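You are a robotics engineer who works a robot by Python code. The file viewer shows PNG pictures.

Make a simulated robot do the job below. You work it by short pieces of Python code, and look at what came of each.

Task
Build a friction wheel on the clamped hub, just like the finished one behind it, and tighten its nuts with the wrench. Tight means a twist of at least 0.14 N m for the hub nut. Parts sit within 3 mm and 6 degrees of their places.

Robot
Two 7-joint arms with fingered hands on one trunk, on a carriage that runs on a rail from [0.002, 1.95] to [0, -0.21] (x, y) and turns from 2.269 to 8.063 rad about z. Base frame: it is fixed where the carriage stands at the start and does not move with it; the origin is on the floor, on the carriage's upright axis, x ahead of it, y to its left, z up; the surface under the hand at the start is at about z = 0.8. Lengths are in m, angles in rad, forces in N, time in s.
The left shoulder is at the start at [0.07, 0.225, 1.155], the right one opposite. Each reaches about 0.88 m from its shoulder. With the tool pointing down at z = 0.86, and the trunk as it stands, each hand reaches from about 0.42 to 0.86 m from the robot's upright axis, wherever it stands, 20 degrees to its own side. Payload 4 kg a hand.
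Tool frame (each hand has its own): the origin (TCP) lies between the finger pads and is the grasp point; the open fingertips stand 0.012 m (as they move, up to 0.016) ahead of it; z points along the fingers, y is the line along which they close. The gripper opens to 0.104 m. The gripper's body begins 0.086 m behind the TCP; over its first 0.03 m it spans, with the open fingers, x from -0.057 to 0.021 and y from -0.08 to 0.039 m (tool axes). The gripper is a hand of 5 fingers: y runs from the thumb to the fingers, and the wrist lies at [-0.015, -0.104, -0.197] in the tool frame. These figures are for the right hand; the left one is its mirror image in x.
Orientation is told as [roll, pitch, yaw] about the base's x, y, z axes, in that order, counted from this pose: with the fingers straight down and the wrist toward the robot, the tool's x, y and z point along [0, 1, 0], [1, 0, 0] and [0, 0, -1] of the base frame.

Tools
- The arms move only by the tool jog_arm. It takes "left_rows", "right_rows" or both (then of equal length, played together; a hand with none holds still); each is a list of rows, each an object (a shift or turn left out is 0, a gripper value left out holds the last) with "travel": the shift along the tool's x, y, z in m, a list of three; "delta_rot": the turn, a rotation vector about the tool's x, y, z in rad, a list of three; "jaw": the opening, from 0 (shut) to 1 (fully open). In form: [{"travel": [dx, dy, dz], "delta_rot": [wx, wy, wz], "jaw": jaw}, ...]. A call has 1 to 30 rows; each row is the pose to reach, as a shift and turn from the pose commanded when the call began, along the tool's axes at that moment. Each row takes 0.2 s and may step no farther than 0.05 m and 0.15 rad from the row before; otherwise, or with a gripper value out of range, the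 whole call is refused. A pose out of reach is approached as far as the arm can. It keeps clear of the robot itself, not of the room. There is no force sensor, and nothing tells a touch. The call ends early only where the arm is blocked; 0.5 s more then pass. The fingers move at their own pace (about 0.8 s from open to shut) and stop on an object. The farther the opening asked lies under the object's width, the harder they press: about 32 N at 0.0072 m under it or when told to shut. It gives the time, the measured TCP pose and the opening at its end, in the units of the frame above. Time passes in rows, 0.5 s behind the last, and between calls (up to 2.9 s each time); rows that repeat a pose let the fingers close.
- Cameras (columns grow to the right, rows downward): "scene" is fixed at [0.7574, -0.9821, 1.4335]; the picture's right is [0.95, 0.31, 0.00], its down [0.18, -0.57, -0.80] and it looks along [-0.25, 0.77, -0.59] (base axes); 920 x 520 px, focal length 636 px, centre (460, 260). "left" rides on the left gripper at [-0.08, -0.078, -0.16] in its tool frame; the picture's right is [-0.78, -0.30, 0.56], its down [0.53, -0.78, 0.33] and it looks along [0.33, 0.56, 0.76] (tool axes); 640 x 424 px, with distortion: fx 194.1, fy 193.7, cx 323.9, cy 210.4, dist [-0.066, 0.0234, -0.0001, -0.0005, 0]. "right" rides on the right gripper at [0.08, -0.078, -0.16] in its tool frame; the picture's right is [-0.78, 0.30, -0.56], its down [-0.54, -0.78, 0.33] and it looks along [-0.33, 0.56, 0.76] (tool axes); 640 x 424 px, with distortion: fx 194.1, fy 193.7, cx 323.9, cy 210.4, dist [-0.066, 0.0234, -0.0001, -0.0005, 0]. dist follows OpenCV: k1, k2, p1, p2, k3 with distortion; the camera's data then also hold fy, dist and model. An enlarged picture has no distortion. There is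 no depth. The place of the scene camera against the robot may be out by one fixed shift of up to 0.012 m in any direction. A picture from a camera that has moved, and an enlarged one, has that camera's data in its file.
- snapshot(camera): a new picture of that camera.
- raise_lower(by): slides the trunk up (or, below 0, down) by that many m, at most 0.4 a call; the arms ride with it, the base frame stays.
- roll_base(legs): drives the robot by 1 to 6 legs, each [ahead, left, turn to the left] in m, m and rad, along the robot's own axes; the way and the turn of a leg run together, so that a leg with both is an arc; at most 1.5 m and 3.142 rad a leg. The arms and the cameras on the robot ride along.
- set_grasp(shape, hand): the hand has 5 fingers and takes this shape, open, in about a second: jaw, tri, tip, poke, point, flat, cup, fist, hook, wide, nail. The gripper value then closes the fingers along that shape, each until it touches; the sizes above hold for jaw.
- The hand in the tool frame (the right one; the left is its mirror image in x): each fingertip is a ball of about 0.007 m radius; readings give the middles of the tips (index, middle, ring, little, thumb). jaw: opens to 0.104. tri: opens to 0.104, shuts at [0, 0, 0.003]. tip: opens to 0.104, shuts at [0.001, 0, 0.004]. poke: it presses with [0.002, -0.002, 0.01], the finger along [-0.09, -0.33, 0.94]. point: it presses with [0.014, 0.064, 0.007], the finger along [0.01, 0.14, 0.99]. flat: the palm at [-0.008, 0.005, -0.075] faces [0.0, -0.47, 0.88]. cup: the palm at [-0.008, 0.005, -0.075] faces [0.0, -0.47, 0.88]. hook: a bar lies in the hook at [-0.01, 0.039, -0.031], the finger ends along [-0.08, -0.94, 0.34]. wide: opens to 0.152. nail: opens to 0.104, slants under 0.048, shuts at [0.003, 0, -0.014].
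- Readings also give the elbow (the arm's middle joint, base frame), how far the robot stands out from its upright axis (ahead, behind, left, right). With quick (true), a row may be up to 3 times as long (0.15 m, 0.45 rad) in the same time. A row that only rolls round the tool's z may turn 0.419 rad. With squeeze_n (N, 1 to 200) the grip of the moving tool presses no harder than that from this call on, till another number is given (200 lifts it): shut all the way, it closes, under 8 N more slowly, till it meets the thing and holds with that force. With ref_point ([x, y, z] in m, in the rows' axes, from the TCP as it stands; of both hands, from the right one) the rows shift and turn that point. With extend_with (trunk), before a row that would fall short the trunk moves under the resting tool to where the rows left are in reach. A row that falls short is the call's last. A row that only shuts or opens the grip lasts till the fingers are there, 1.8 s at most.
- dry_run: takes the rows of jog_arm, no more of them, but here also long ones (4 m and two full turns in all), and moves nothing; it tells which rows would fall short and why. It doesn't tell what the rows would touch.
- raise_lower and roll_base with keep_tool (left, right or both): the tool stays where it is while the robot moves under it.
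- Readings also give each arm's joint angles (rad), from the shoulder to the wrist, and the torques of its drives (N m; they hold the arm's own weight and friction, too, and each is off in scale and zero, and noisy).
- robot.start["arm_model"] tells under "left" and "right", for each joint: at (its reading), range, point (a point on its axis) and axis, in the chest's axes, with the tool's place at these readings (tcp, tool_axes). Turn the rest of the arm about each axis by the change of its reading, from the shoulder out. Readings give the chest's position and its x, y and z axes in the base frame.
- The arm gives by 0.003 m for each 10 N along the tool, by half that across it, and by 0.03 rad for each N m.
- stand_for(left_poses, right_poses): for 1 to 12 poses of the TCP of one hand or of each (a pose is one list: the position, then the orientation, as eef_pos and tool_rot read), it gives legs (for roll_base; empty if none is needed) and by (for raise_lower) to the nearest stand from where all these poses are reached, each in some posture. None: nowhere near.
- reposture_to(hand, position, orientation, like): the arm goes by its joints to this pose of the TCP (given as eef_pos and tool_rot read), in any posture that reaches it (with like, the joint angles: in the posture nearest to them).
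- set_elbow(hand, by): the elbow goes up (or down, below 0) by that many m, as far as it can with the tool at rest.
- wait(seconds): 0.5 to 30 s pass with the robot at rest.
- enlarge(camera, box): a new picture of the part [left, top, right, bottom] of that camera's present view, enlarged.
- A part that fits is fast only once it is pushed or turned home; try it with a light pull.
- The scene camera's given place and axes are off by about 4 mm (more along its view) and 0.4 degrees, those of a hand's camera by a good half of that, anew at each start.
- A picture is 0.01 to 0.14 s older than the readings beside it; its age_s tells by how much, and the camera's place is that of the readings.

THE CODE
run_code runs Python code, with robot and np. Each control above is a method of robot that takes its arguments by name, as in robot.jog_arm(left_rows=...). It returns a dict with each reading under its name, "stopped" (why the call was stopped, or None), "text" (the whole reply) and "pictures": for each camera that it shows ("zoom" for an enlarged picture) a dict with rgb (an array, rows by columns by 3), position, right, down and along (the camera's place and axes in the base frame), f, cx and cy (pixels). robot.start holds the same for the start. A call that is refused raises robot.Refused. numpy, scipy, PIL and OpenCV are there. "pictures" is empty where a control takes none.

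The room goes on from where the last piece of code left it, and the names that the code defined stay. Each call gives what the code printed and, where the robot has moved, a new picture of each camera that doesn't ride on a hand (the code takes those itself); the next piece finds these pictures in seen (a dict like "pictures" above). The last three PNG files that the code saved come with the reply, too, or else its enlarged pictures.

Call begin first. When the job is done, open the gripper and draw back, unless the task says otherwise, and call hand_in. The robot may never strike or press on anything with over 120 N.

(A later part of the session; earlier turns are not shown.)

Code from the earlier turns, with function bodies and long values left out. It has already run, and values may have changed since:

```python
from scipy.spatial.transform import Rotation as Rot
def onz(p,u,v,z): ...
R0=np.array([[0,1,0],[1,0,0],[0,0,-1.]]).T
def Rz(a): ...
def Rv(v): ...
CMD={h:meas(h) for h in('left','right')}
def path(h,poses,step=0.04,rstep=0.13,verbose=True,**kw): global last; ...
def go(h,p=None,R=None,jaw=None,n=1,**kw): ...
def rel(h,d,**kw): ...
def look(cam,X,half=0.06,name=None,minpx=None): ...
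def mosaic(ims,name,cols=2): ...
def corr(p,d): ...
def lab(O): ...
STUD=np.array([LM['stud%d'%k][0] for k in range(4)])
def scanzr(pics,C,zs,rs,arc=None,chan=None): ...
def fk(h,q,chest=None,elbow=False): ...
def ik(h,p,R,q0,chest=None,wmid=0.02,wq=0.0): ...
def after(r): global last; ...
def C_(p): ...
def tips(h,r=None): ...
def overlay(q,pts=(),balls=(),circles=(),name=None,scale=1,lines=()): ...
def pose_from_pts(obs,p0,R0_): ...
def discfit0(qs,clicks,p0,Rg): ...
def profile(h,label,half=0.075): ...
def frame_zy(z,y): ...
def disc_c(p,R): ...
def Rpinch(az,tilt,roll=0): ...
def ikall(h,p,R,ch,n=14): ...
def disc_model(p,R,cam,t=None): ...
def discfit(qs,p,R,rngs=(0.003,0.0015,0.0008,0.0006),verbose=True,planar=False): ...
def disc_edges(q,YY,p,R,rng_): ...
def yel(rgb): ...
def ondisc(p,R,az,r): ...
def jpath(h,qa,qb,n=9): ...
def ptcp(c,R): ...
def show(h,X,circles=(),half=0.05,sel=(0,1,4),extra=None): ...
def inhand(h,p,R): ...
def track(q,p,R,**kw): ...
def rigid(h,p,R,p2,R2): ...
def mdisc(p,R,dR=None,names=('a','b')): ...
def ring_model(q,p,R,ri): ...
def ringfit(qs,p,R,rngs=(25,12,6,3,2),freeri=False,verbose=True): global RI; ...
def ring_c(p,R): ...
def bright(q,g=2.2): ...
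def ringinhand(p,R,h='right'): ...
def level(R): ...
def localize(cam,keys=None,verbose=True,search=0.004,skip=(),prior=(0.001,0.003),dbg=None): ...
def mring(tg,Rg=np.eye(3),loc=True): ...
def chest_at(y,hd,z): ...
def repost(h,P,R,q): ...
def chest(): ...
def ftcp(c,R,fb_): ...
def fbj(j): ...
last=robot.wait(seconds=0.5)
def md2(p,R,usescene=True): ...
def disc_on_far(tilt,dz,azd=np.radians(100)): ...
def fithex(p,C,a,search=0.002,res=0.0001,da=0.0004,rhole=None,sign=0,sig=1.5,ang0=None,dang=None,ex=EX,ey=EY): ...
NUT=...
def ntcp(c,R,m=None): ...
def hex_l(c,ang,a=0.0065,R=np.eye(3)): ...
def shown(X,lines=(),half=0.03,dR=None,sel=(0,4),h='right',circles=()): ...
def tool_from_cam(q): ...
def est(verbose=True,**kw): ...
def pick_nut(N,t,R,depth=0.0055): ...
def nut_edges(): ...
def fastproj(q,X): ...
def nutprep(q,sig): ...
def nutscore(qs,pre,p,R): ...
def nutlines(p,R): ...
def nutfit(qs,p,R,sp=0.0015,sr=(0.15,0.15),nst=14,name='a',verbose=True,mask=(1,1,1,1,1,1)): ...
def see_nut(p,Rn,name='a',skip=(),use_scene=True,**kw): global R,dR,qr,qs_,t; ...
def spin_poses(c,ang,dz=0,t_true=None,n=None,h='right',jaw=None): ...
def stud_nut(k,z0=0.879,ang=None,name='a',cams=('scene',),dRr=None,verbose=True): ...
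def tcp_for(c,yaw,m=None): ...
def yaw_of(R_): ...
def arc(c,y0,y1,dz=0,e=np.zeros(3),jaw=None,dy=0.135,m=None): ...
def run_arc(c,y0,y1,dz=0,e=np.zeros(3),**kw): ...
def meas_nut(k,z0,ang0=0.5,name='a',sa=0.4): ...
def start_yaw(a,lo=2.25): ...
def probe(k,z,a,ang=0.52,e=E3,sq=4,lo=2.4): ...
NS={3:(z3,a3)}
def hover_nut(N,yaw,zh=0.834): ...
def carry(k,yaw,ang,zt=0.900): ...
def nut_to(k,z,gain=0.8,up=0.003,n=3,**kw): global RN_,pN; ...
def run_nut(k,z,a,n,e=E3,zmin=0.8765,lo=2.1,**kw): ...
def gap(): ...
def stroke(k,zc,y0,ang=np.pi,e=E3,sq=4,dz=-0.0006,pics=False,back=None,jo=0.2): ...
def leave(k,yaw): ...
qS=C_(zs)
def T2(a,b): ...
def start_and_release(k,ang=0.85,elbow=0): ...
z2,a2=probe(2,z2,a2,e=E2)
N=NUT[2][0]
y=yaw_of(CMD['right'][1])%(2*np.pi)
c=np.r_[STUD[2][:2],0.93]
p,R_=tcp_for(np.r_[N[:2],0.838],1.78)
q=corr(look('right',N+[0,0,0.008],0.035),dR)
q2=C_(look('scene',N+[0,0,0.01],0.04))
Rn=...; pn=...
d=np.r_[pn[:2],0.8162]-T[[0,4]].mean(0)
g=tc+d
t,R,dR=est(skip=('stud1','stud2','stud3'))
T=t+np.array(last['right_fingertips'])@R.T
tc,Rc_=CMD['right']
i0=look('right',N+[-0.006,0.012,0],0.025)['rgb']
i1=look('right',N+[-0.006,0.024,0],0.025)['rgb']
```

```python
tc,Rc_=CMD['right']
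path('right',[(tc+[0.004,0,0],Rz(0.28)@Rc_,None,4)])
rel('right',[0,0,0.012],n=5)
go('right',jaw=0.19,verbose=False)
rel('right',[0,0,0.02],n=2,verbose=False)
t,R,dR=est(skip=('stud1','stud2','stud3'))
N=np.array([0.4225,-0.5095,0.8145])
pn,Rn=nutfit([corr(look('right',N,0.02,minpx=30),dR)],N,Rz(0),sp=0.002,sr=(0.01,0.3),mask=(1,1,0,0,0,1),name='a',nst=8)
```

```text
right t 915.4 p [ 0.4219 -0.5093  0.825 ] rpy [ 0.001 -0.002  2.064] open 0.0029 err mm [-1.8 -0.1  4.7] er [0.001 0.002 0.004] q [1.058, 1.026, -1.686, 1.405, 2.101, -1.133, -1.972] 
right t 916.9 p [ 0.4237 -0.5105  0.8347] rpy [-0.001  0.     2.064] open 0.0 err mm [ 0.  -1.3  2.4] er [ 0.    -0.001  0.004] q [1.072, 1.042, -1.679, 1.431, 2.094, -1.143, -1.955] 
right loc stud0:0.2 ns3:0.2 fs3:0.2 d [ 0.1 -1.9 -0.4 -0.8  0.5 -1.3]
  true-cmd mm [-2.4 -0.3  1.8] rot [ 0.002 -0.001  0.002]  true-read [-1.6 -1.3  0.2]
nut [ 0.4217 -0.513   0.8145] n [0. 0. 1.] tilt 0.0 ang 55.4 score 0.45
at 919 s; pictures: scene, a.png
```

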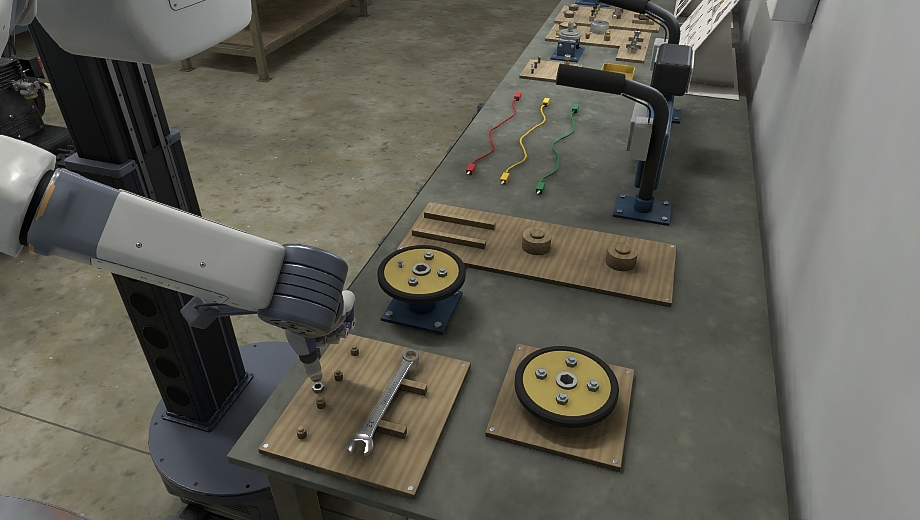

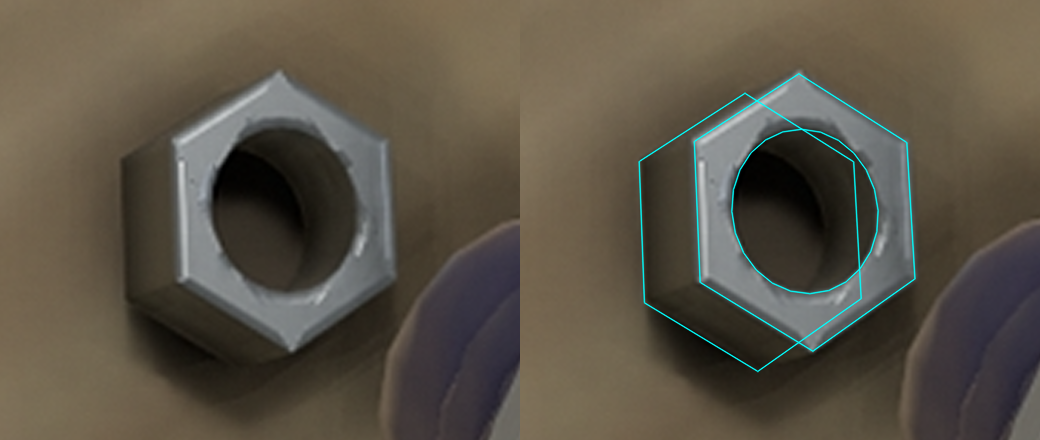

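```python
N=pn.copy()
c=np.r_[N[:2],0.92];y=yaw_of(CMD['right'][1]);p,R_=tcp_for(c,y);go('right',p,R_,n=3,verbose=False)
path('right',arc(c,y,0.0),rstep=0.145)
after(robot.set_grasp(shape='nail',hand='right'))
go('right',jaw=0.21,squeeze_n=5)
t,R,dR,pn=hover_nut(N,0.0)
```

```text
right t 923.5 p [ 0.4212 -0.5132  0.9263] rpy [0.001 0.002 0.   ] open 0.0201 err mm [-0.5  0.3  1.8] er [ 0.001  0.002 -0.   ] q [1.025, 1.429, -1.653, 2.244, 0.401, -0.855, 1.318] 
right t 926.8 p [ 0.4211 -0.5134  0.9264] rpy [0.001 0.002 0.002] open 0.0214 err mm [0. 0. 0.] er [0. 0. 0.] q [1.025, 1.429, -1.653, 2.244, 0.403, -0.853, 1.312] 
right t 929.2 p [ 0.4226 -0.5149  0.8204] rpy [0.001 0.002 0.002] open 0.0221 err mm [ 0.9  0.1 -1.1] er [0.001 0.002 0.002] q [0.885, 1.258, -1.759, 2.002, 0.091, -0.738, 1.566] 
right loc ns0:0.2 ns1:0.2 ns3:1.8 fs0:0.9 fs3:0.3 d [ 0.1  3.1 -0.6  1.4  1.9  2.5]
  true-cmd mm [ 0.3 -0.6 -0.6] rot [ 0.    -0.002  0.002]  true-read [-0.6 -0.8  0.5]
nut [ 0.4216 -0.5126  0.8145] n [0. 0. 1.] tilt 0.0 ang 56.1 score 0.32
tips mid - nut [-0.4 -0.6 19.2]
at 929 s; pictures: scene, a.png
```

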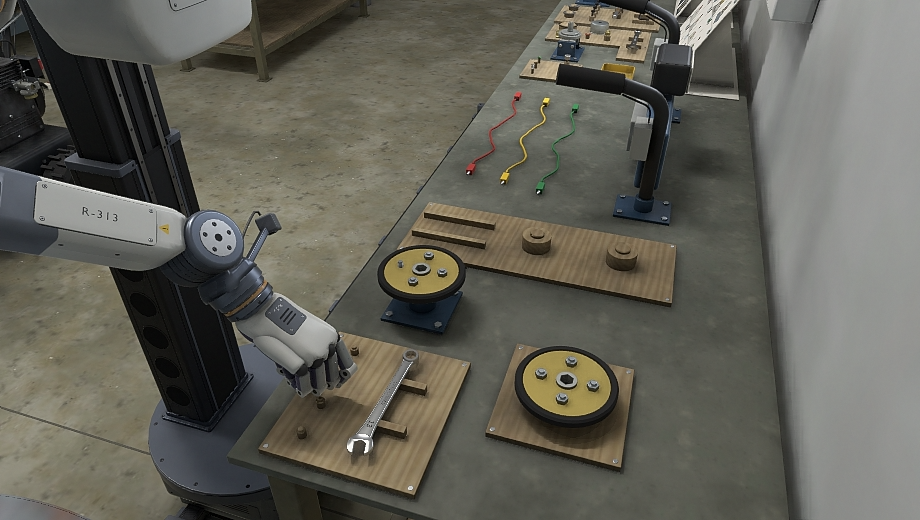

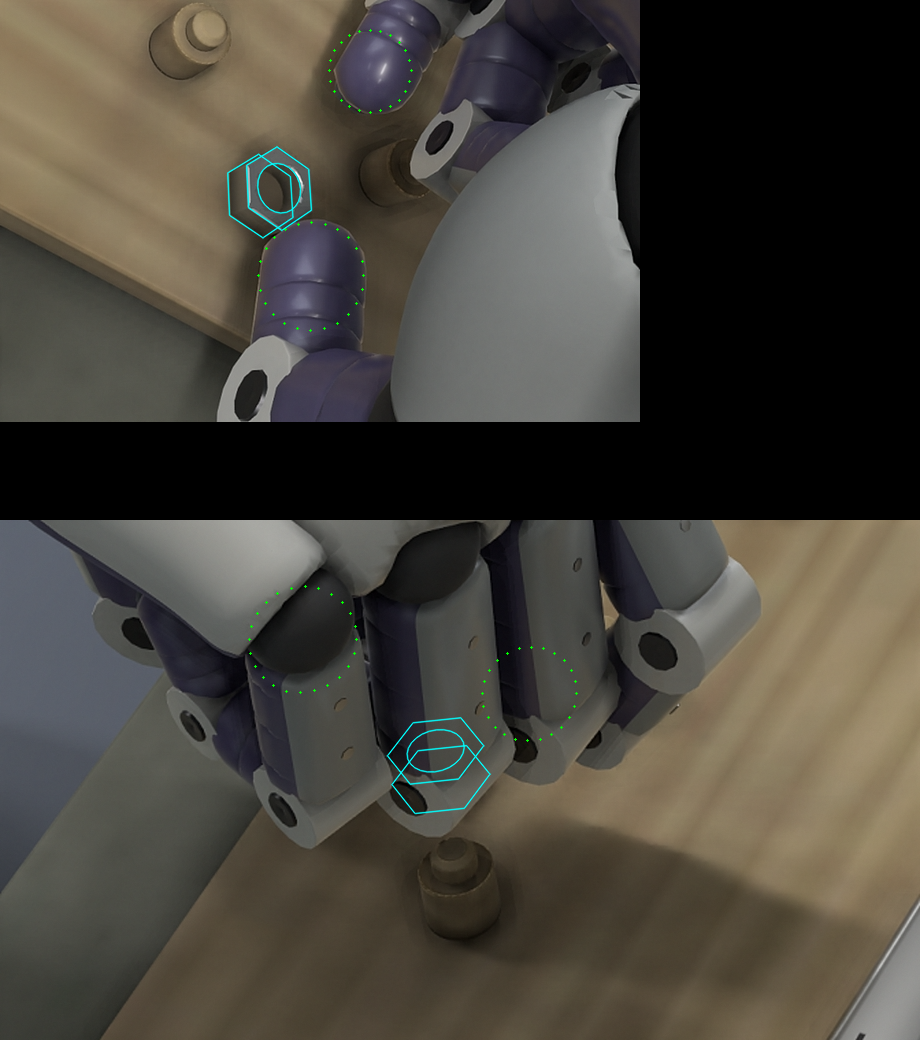

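```python
pick_nut(pn,t,R)
```

```text
right t 931.2 p [ 0.4224 -0.5136  0.8029] rpy [0.001 0.    0.002] open 0.0112 err mm [0.4 0.9 1.6] er [0.001 0.    0.002] q [0.843, 1.222, -1.752, 1.95, 0.04, -0.724, 1.607] 
[[0.0028, 0.0118, -0.0125], [-0.0084, -0.0043, -0.047], [-0.0249, -0.0067, -0.0549], [-0.0363, -0.0079, -0.0622], [0.0028, -0.014, -0.0149]]
right t 932.4 p [ 0.4237 -0.5155  0.8252] rpy [0.001 0.002 0.002] open 0.0076 err mm [ 1.7 -1.  -0.1] er [0.001 0.002 0.002] q [0.88, 1.264, -1.742, 2.012, 0.106, -0.745, 1.548] 
[[0.0039, 0.0094, -0.0128], [-0.0085, -0.004, -0.0562], [-0.0253, -0.0062, -0.0613], [-0.0355, -0.0069, -0.0682], [0.0032, -0.0127, -0.0153]]
at 932 s; pictures: scene, a.png, b.png
```

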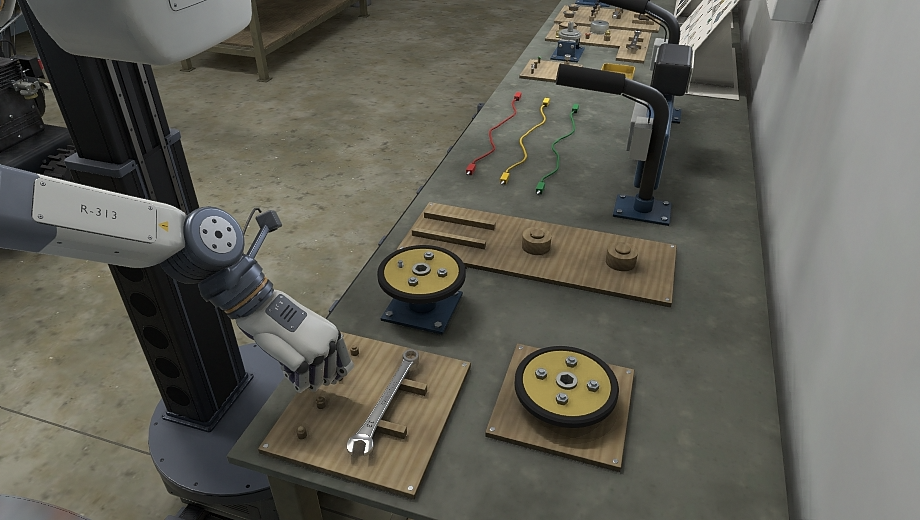

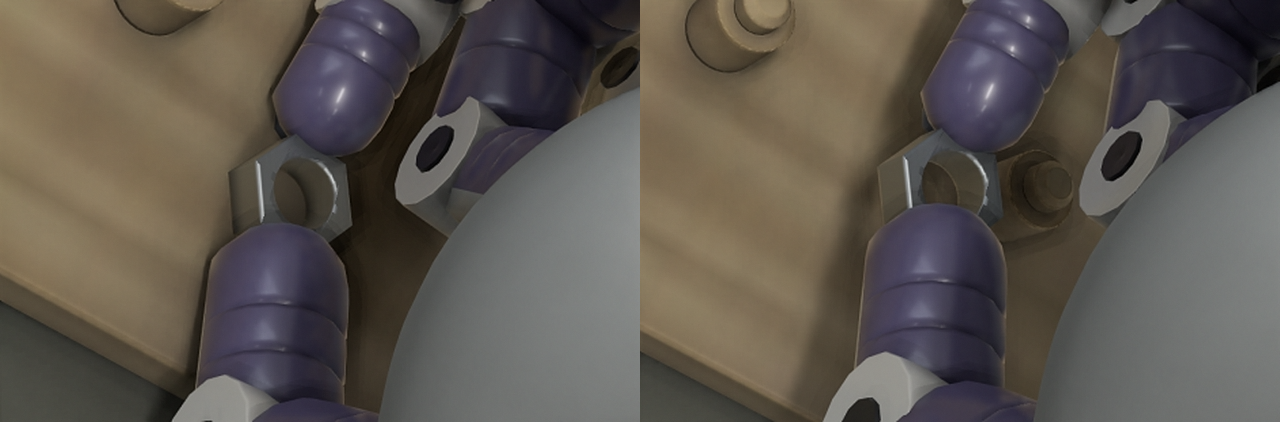

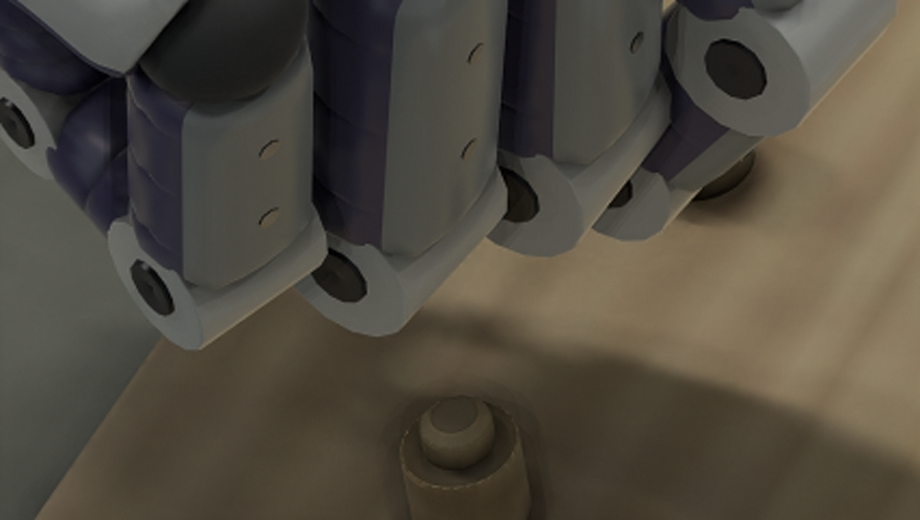

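```python
pN,RN_=carry(0,1.28,1.28-0.05)
```

```text
right t 937.2 p [ 0.4587 -0.3098  0.8865] rpy [-0.002  0.002  1.278] open 0.008 err mm [ 0.6  0.2 -0.8] er [-0.002 -0.001 -0.002] q [1.403, 0.834, -2.037, 1.852, 1.477, -0.417, -0.312] 
right loc ns0:0.2 ns1:0.0 fs0:0.4 ds0:2.6 d [ 0.9  1.1  0.6 -1.  -1.1 -0.6]
  true-cmd mm [-0.1  0.3 -0.9] rot [-0.005  0.001 -0.001]  true-read [-0.7  0.1 -0.1]
nut [ 0.4546 -0.3114  0.8965] n [-0.169 -0.142  0.975] tilt 12.8 ang 11.3 score 0.47
in tool [ 0.0028 -0.0026 -0.0116] tips [[0.0042, 0.0099, -0.014], [0.0025, -0.0142, -0.0155]]
at 937 s; pictures: scene, a.png
```

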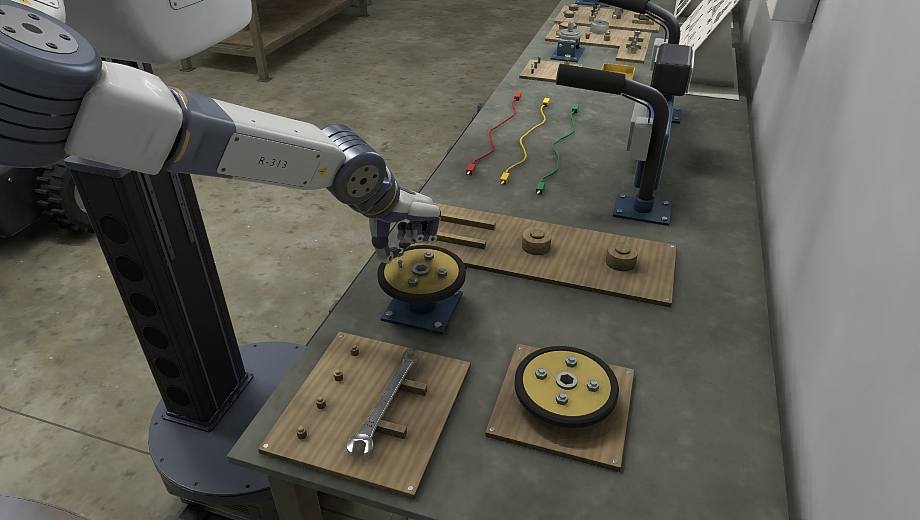

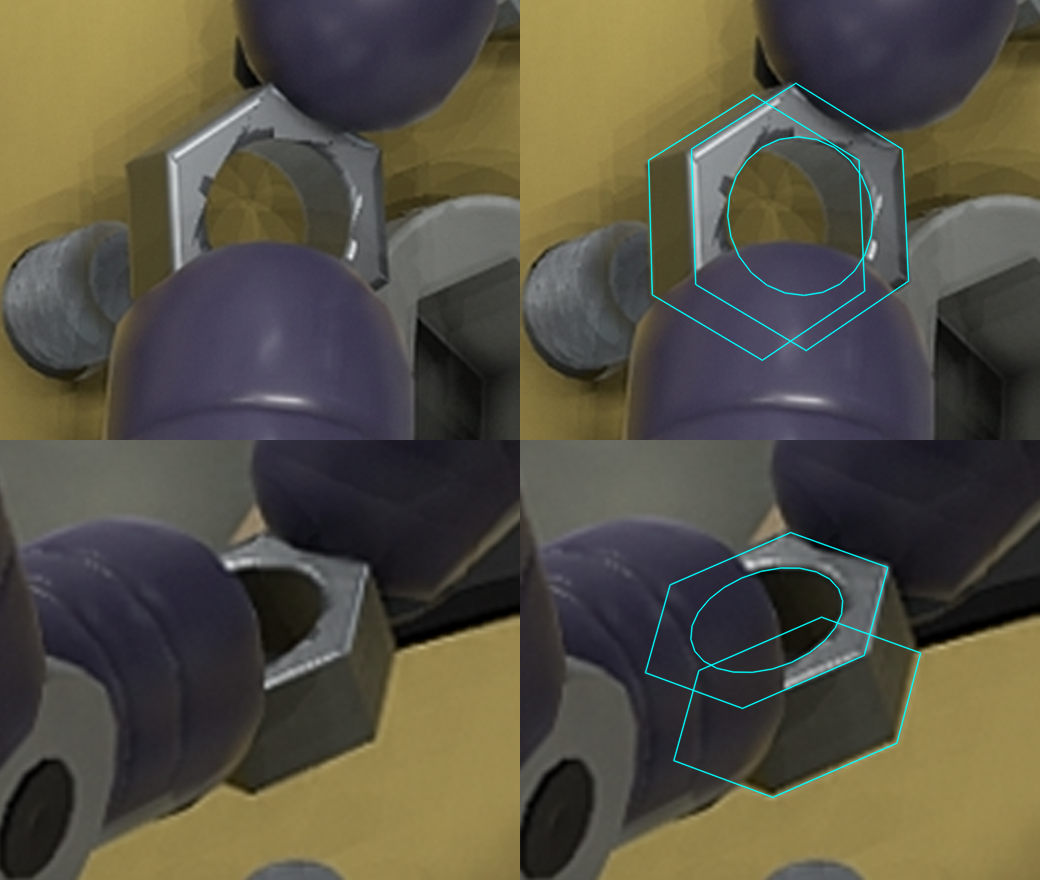

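```python
tc,Rc_=CMD['right'];Rg=Rz(0.0)@R0
N=np.array([0.438,-0.5085,0.8145]);g=ntcp(np.r_[N[:2],0.8148],Rg)
path('right',[(tc+[0,0,0.025],Rc_,None,2),(np.r_[g[:2],0.91],Rg,None,10),(g+[0,0,0.025],Rg,None,3),(g+[0,0,0.008],Rg,None,2),(g,Rg,None,4)])
i0=look('right',N,0.025)['rgb']
go('right',jaw=0.21,verbose=False)
rel('right',[0,0,0.02],n=3)
t,R,dR=est(skip=('stud1','stud2','stud3'))
pn,Rn=nutfit([corr(look('right',N,0.02,minpx=30),dR)],N,Rz(0),sp=0.002,sr=(0.01,0.2),mask=(1,1,0,0,0,1),name='a',nst=8)
mosaic([i0,look('right',N,0.025)['rgb']],'b',2)
```

```text
right t 941.8 p [ 0.438  -0.5115  0.8044] rpy [ 0.001 -0.003  0.002] open 0.0081 err mm [ 0.  -1.   2.1] er [ 0.001 -0.003  0.002] q [0.862, 1.192, -1.74, 1.918, 0.084, -0.723, 1.576] 
right t 944.3 p [ 0.4388 -0.5109  0.8228] rpy [ 0.001 -0.002  0.002] open 0.0222 err mm [ 0.8 -0.4  0.5] er [ 0.001 -0.002  0.002] q [0.929, 1.222, -1.778, 1.972, 0.126, -0.745, 1.553] 
right loc ns0:0.4 ns1:0.3 ns3:1.4 fs0:0.8 fs3:0.2 d [0.3 1.1 1.5 3.7 0.6 1.4]
  true-cmd mm [ 0.2 -0.5 -0.5] rot [-0.001 -0.006  0.   ]  true-read [-0.6 -0.1 -1. ]
nut [ 0.4364 -0.5086  0.8145] n [0. 0. 1.] tilt 0.0 ang 57.1 score 0.29
at 944 s; pictures: scene, a.png, b.png
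```

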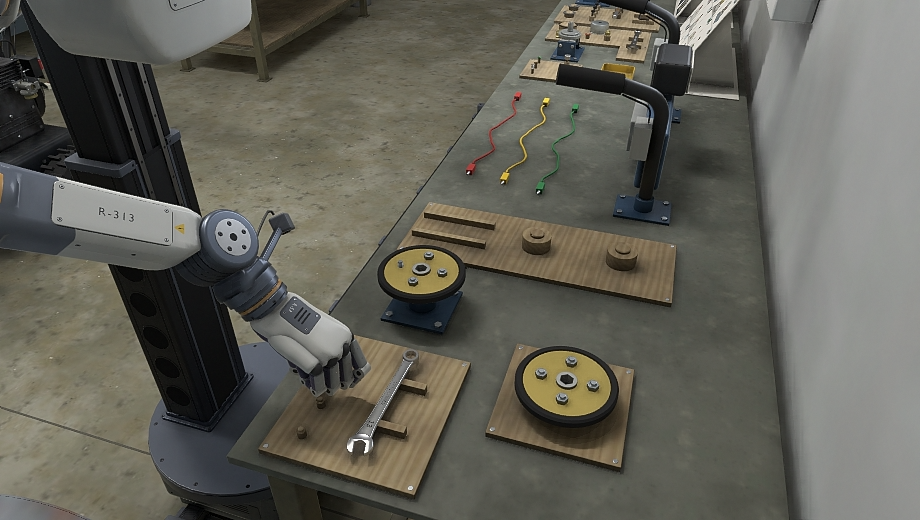

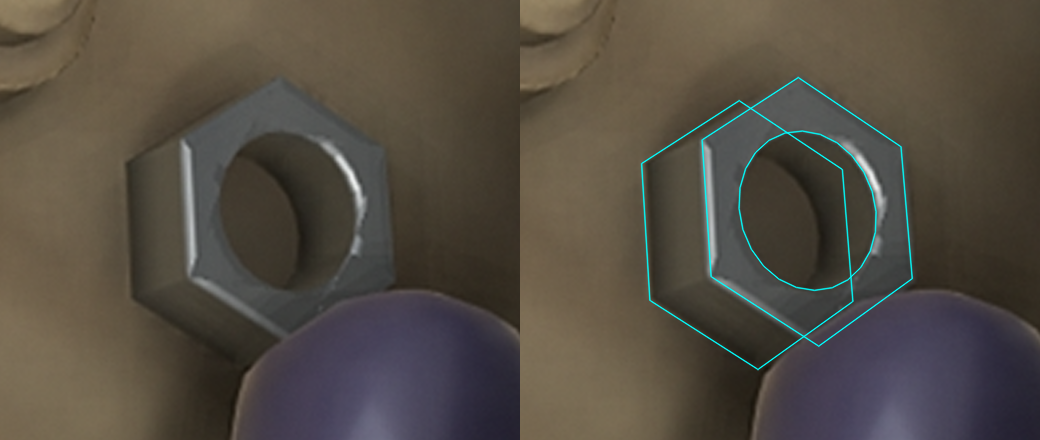

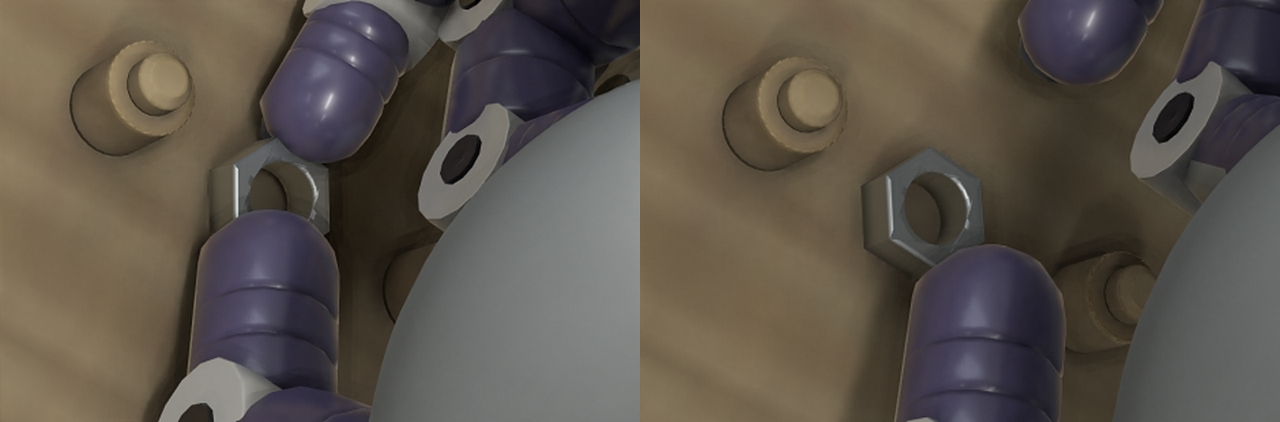

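```python
tc,Rc_=CMD['right'];go('right',R=Rz(-0.04)@Rc_,verbose=False);R=Rz(-0.04)@R
pick_nut(pn+[0.001,-0.001,0],t,R)
pN,RN_=carry(0,1.28,1.28)
```

```text
right t 947.1 p [ 0.4375 -0.5127  0.8011] rpy [ 0.001 -0.001 -0.035] open 0.0121 err mm [ 0.2 -1.4 -0.1] er [ 0.001 -0.001  0.005] q [0.874, 1.183, -1.763, 1.918, 0.075, -0.752, 1.62] 
[[0.0032, 0.0109, -0.0144], [-0.007, -0.0038, -0.0464], [-0.0248, -0.007, -0.0564], [-0.0363, -0.0075, -0.0619], [0.0014, -0.016, -0.0151]]
right t 948.2 p [ 0.4385 -0.5101  0.8254] rpy [-0.001 -0.001 -0.035] open 0.0081 err mm [1.2 1.2 0.2] er [-0.001 -0.001  0.005] q [0.911, 1.223, -1.751, 1.984, 0.134, -0.78, 1.566] 
[[0.0035, 0.0095, -0.0128], [-0.0082, -0.0027, -0.0559], [-0.0256, -0.0059, -0.0627], [-0.036, -0.0062, -0.069], [0.0026, -0.0132, -0.015]]
right t 953.1 p [ 0.4573 -0.3098  0.887 ] rpy [-0.003  0.001  1.276] open 0.008 err mm [-0.8  0.2 -0.3] er [-0.002 -0.003 -0.004] q [1.464, 0.822, -2.107, 1.864, 1.487, -0.38, -0.288] 
right loc ns0:0.2 ns1:0.1 fs0:0.3 ds0:3.2 d [-0.5 -0.7 -0.5 -0.4 -1.5 -1.9]
  true-cmd mm [-0.1  0.5 -0.8] rot [-0.005 -0.001 -0.004]  true-read [ 0.7  0.3 -0.5]
nut [ 0.4539 -0.3105  0.8976] n [-0.014 -0.008  1.   ] tilt 0.9 ang 14.0 score 0.44
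in tool [ 0.0036 -0.0022 -0.0126] tips [[0.0042, 0.0099, -0.0141], [0.0024, -0.0143, -0.0149]]
at 953 s; pictures: scene, b.png, a.png
```

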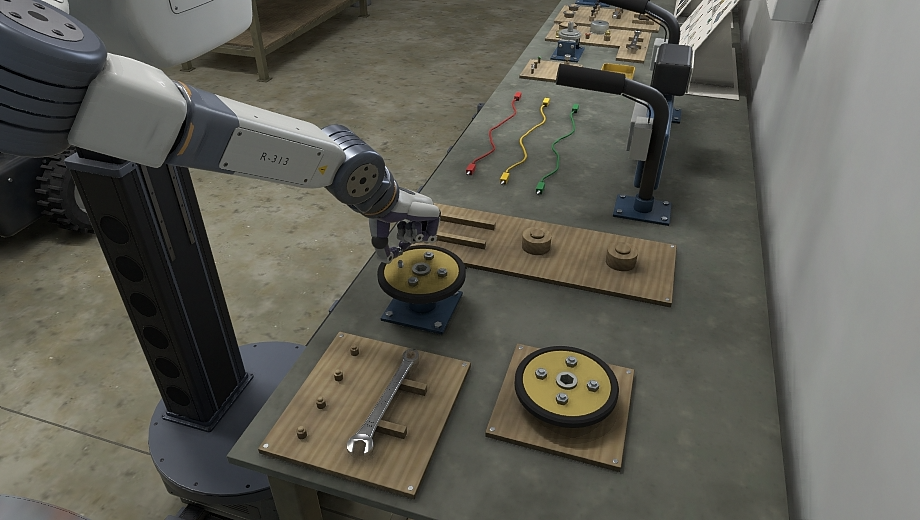

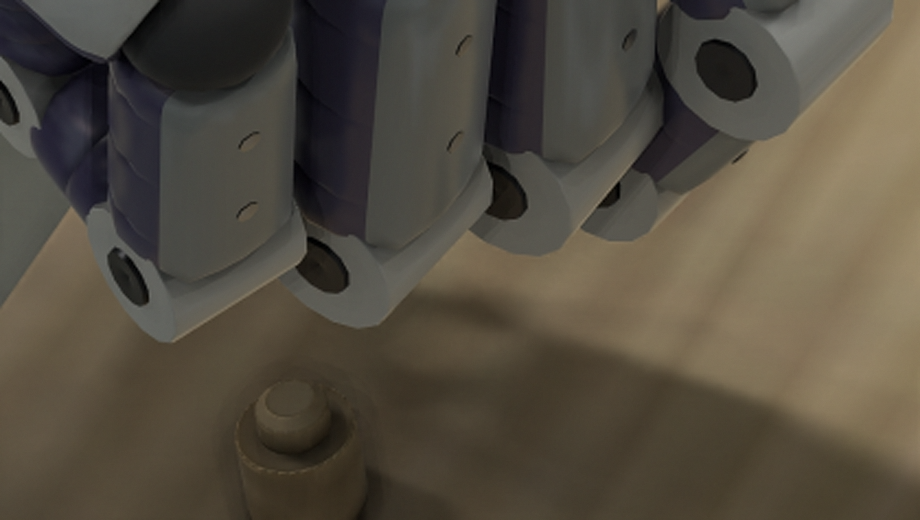

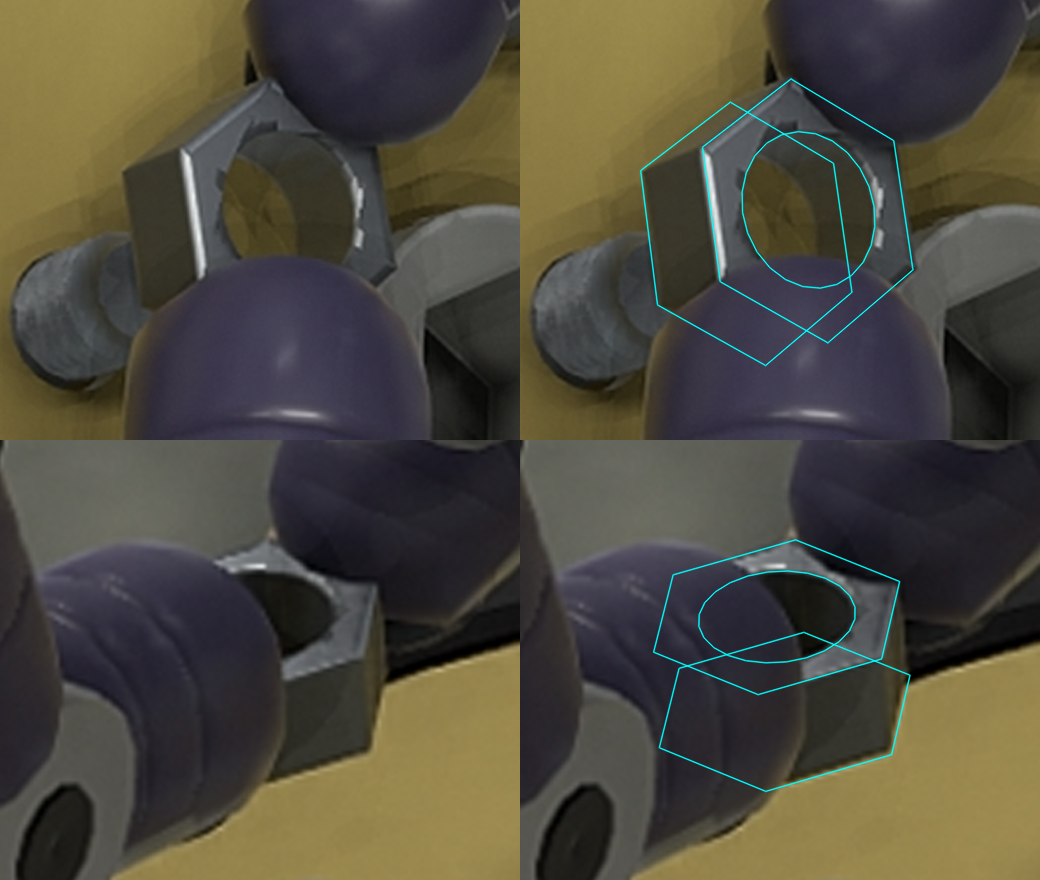

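```python
nut_to(0,0.8865,gain=0.5,name='b')
if np.linalg.norm(pN[:2]-STUD[0][:2])<0.001 and RN_[2,2]>np.cos(0.05):
    nut_to(0,0.8812,gain=0,n=5)
```

```text
right t 954.6 p [ 0.4622 -0.3104  0.8769] rpy [0.004 0.005 1.276] open 0.0077 err mm [1.8 0.4 0.7] er [ 0.    -0.002 -0.004] q [1.44, 0.806, -2.101, 1.829, 1.52, -0.374, -0.328] 
right loc ns0:0.3 ns1:0.3 fs0:0.2 ds0:2.4 d [-0.   0.3 -1.1  0.4 -2.7 -0.7]
  true-cmd mm [ 0.4  0.6 -0.6] rot [-0.002 -0.002 -0.004]  true-read [-1.4  0.2 -1.3]
nut [ 0.4555 -0.3123  0.8855] n [-0.136 -0.241  0.961] tilt 16.0 ang 10.9 score 0.45
in tool [ 0.0045 -0.0036 -0.0114] tips [[0.0043, 0.0089, -0.0144], [0.0036, -0.0135, -0.0141]]
off mm [-0.8 -1.1 -1. ]
at 955 s; pictures: scene, b.png
```

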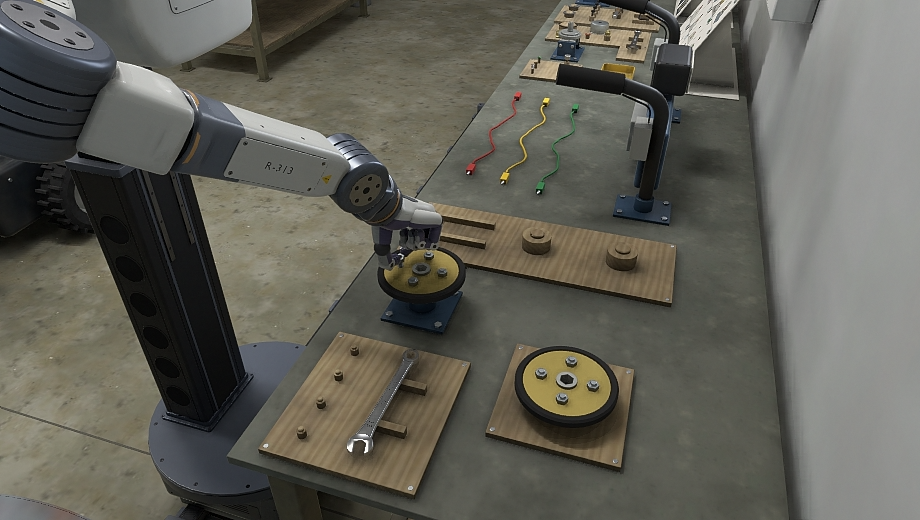

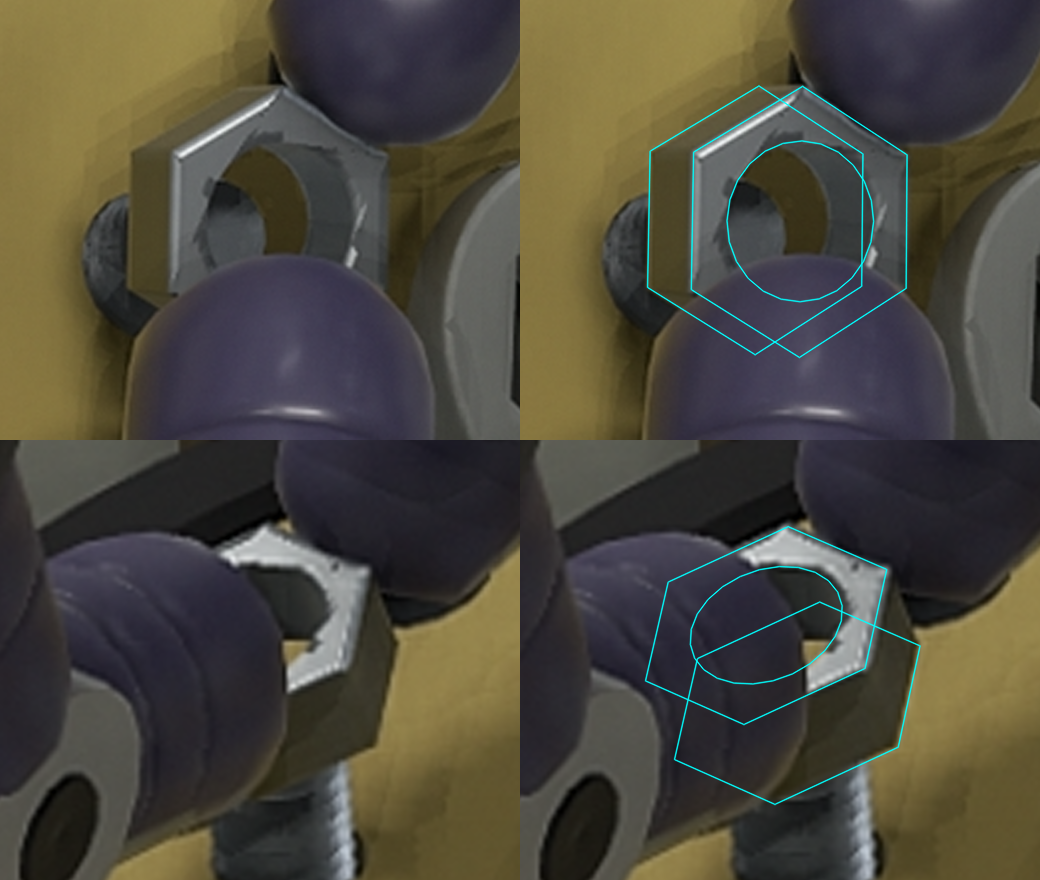

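```python
def nut_to(k,z,gain=0.8,up=0.003,n=3,**kw):
    global pN,RN_
    tc,Rc_=CMD['right'];e=tc-t
    D=level(RN_)@RN_.T;D=Rv(Rot.from_matrix(D).as_rotvec()*gain)
    n2=(D@RN_)[:,2]
    tgt=np.r_[STUD[k][:2]+0.005*n2[:2],z];g=tgt+D@(t-pN)+e;Rg=D@Rc_
    path('right',[(np.r_[g[:2],max(g[2]+up,min(tc[2],g[2]+0.004))],Rg,None,4),(g,Rg,None,n)])
    pN,RN_=see_nut(tgt,D@RN_,sp=0.001,sr=(0.07,0.06),skip=tuple('stud%d'%k for k in list(NS)+[k]),**kw)
    print('bottom off mm',np.round((pN-0.0065*RN_[:,2]-STUD[k])*1000,1))
nut_to(0,0.8858,gain=0.7,up=0.001,n=2)
```

```text
right t 956.1 p [ 0.4596 -0.3128  0.8749] rpy [0.044 0.2   1.28 ] open 0.0077 err mm [-0.2 -0.7 -0.9] er [-0.004 -0.004 -0.003] q [1.496, 0.698, -2.122, 1.787, 1.511, -0.567, -0.199] 
right loc ns0:0.4 ns1:0.3 fs3:0.2 ds0:1.8 d [ 0.8 -0.  -0.6 -0.2 -2.1  0.7]
  true-cmd mm [-0.7 -0.3 -1. ] rot [-0.005 -0.003 -0.004]  true-read [-0.5  0.5 -0.1]
nut [ 0.4546 -0.3127  0.8851] n [-0.083 -0.082  0.993] tilt 6.7 ang 9.7 score 0.46
in tool [ 0.0047 -0.0039 -0.011 ] tips [[0.0043, 0.0089, -0.0144], [0.0036, -0.0135, -0.0141]]
bottom off mm [-1.1 -0.9  0.7]
at 956 s; pictures: scene, a.png
```

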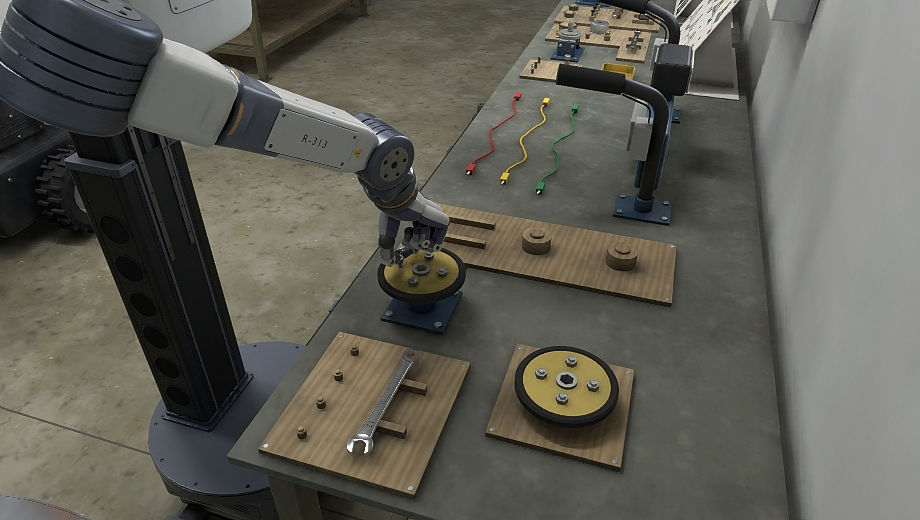

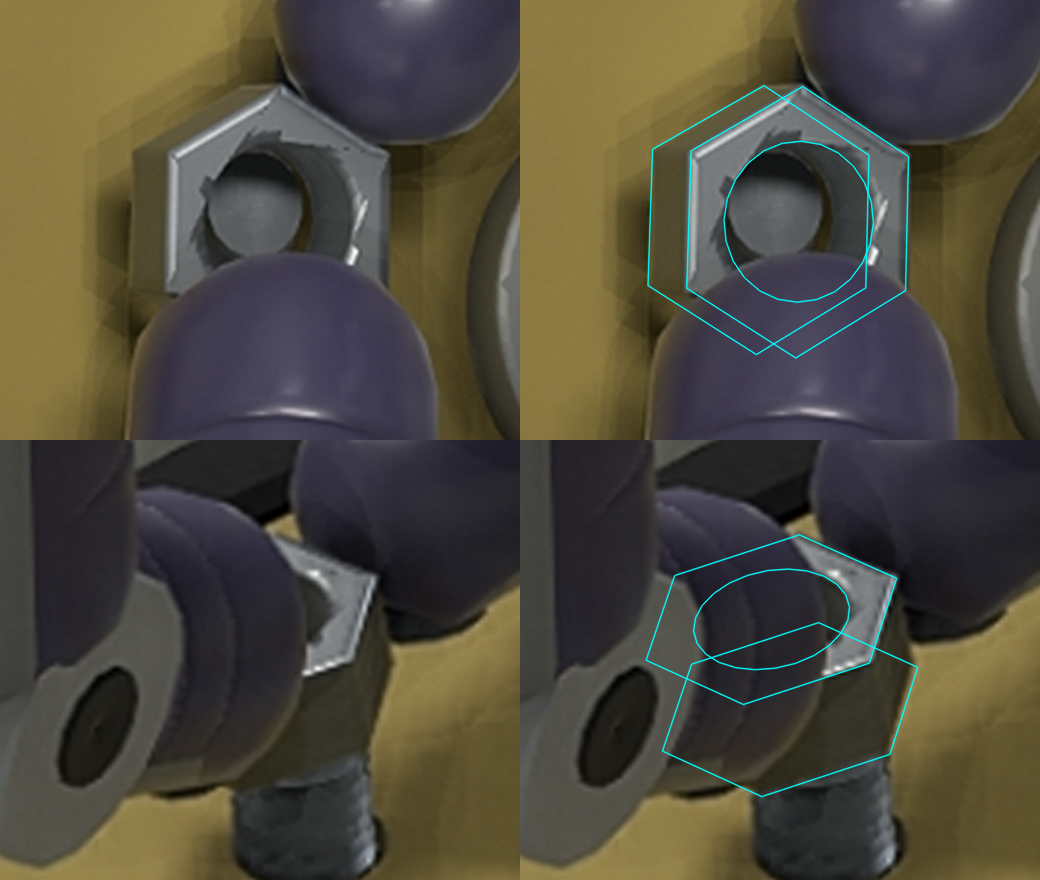

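```python
tc,Rc_=CMD['right'];e=tc-t
D=Rv([-0.015,0.065,0]);n2=(D@RN_)[:,2]
tgt=np.r_[STUD[0][:2]+0.005*n2[:2],0.8828];g=tgt+D@(t-pN)+e;Rg=D@Rc_
path('right',[(g+[0,0,0.003],Rg,None,3),(g+[0,0,0.003],Rg,None,1),(g,Rg,None,4)])
pN,RN_=see_nut(tgt,D@RN_,sp=0.001,sr=(0.07,0.06),skip=('stud',))
print('bottom off mm',np.round((pN-0.0065*RN_[:,2]-STUD[0])*1000,1))
```

```text
right t 958.0 p [ 0.4611 -0.3108  0.8735] rpy [0.109 0.229 1.296] open 0.0072 err mm [0.6 0.3 0.2] er [ 0.    -0.    -0.001] q [1.499, 0.665, -2.117, 1.726, 1.665, -0.614, -0.304] 
right loc ns0:0.5 ns1:0.5 fs3:0.4 ds0:0.9 d [ 1.  -0.1  0.3 -1.9 -2.7  1.6]
  true-cmd mm [-0.3  0.3 -0.4] rot [-0.001  0.001 -0.001]  true-read [-0.9 -0.  -0.6]
nut [ 0.4567 -0.3107  0.8828] n [-0.002  0.021  1.   ] tilt 1.2 ang 9.9 score 0.42
in tool [ 0.0046 -0.0034 -0.0105] tips [[0.0043, 0.0089, -0.0144], [0.0036, -0.0135, -0.0141]]
bottom off mm [ 0.5  0.4 -1.7]
at 958 s; pictures: scene, a.png
```

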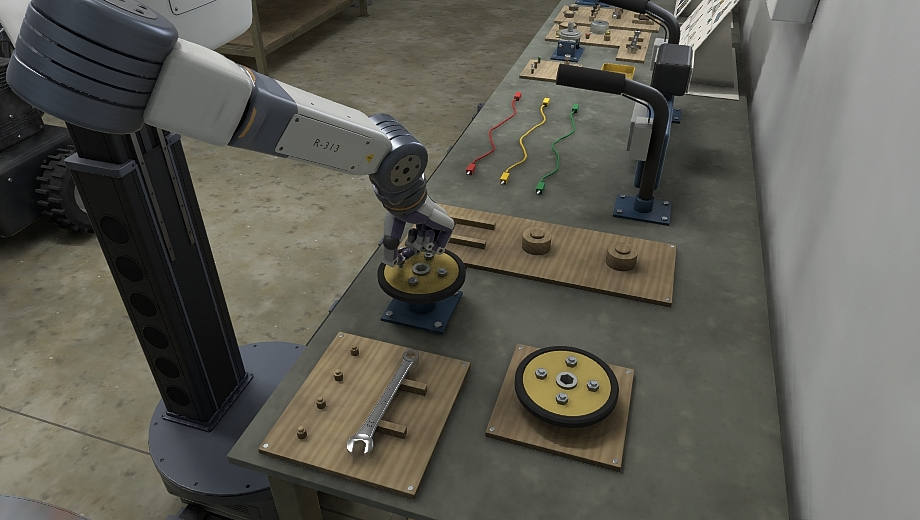

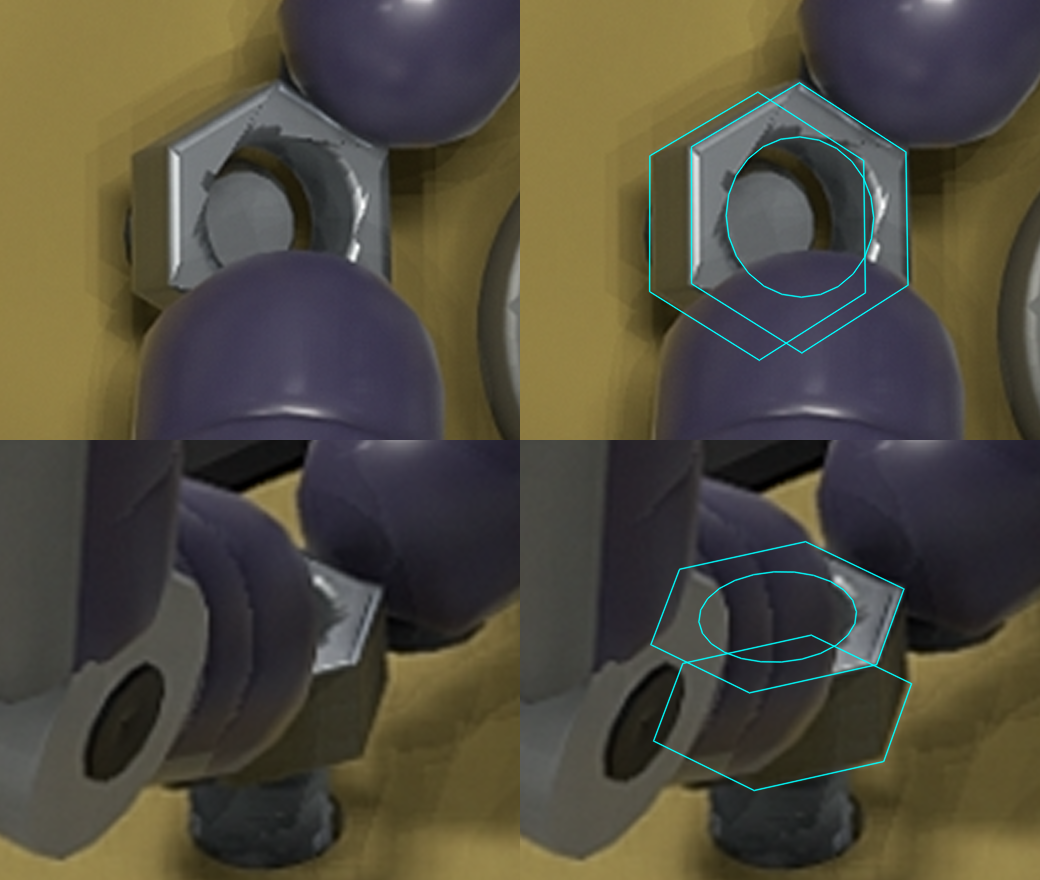

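```python
tc,Rc_=CMD['right']
path('right',[(tc+[-0.0004,-0.0004,-0.0017],Rc_,None,4)])
pN,RN_=see_nut(np.r_[STUD[0][:2],0.8813],level(RN_),sp=0.001,sr=(0.05,0.06),skip=('stud',))
print('bottom off mm',np.round((pN-0.0065*RN_[:,2]-STUD[0])*1000,1))
```

```text
right t 959.0 p [ 0.46   -0.3111  0.8725] rpy [0.109 0.229 1.296] open 0.0072 err mm [-0.1  0.4  0.9] er [ 0.    -0.    -0.001] q [1.496, 0.665, -2.117, 1.726, 1.663, -0.613, -0.305] 
right loc ns0:0.4 ns1:0.4 fs3:0.4 ds0:0.5 d [ 0.3  0.5  0.5 -1.5 -4.6  0.8]
  true-cmd mm [-0.1  0.5  0.2] rot [-0.001  0.002 -0.001]  true-read [ 0.   0.1 -0.8]
nut [ 0.4564 -0.3109  0.8812] n [ 0.011 -0.001  1.   ] tilt 0.7 ang 9.9 score 0.41
in tool [ 0.0046 -0.0034 -0.01  ] tips [[0.0043, 0.0089, -0.0144], [0.0036, -0.0135, -0.0141]]
bottom off mm [ 0.1  0.3 -3.2]
at 959 s; pictures: scene, a.png
```

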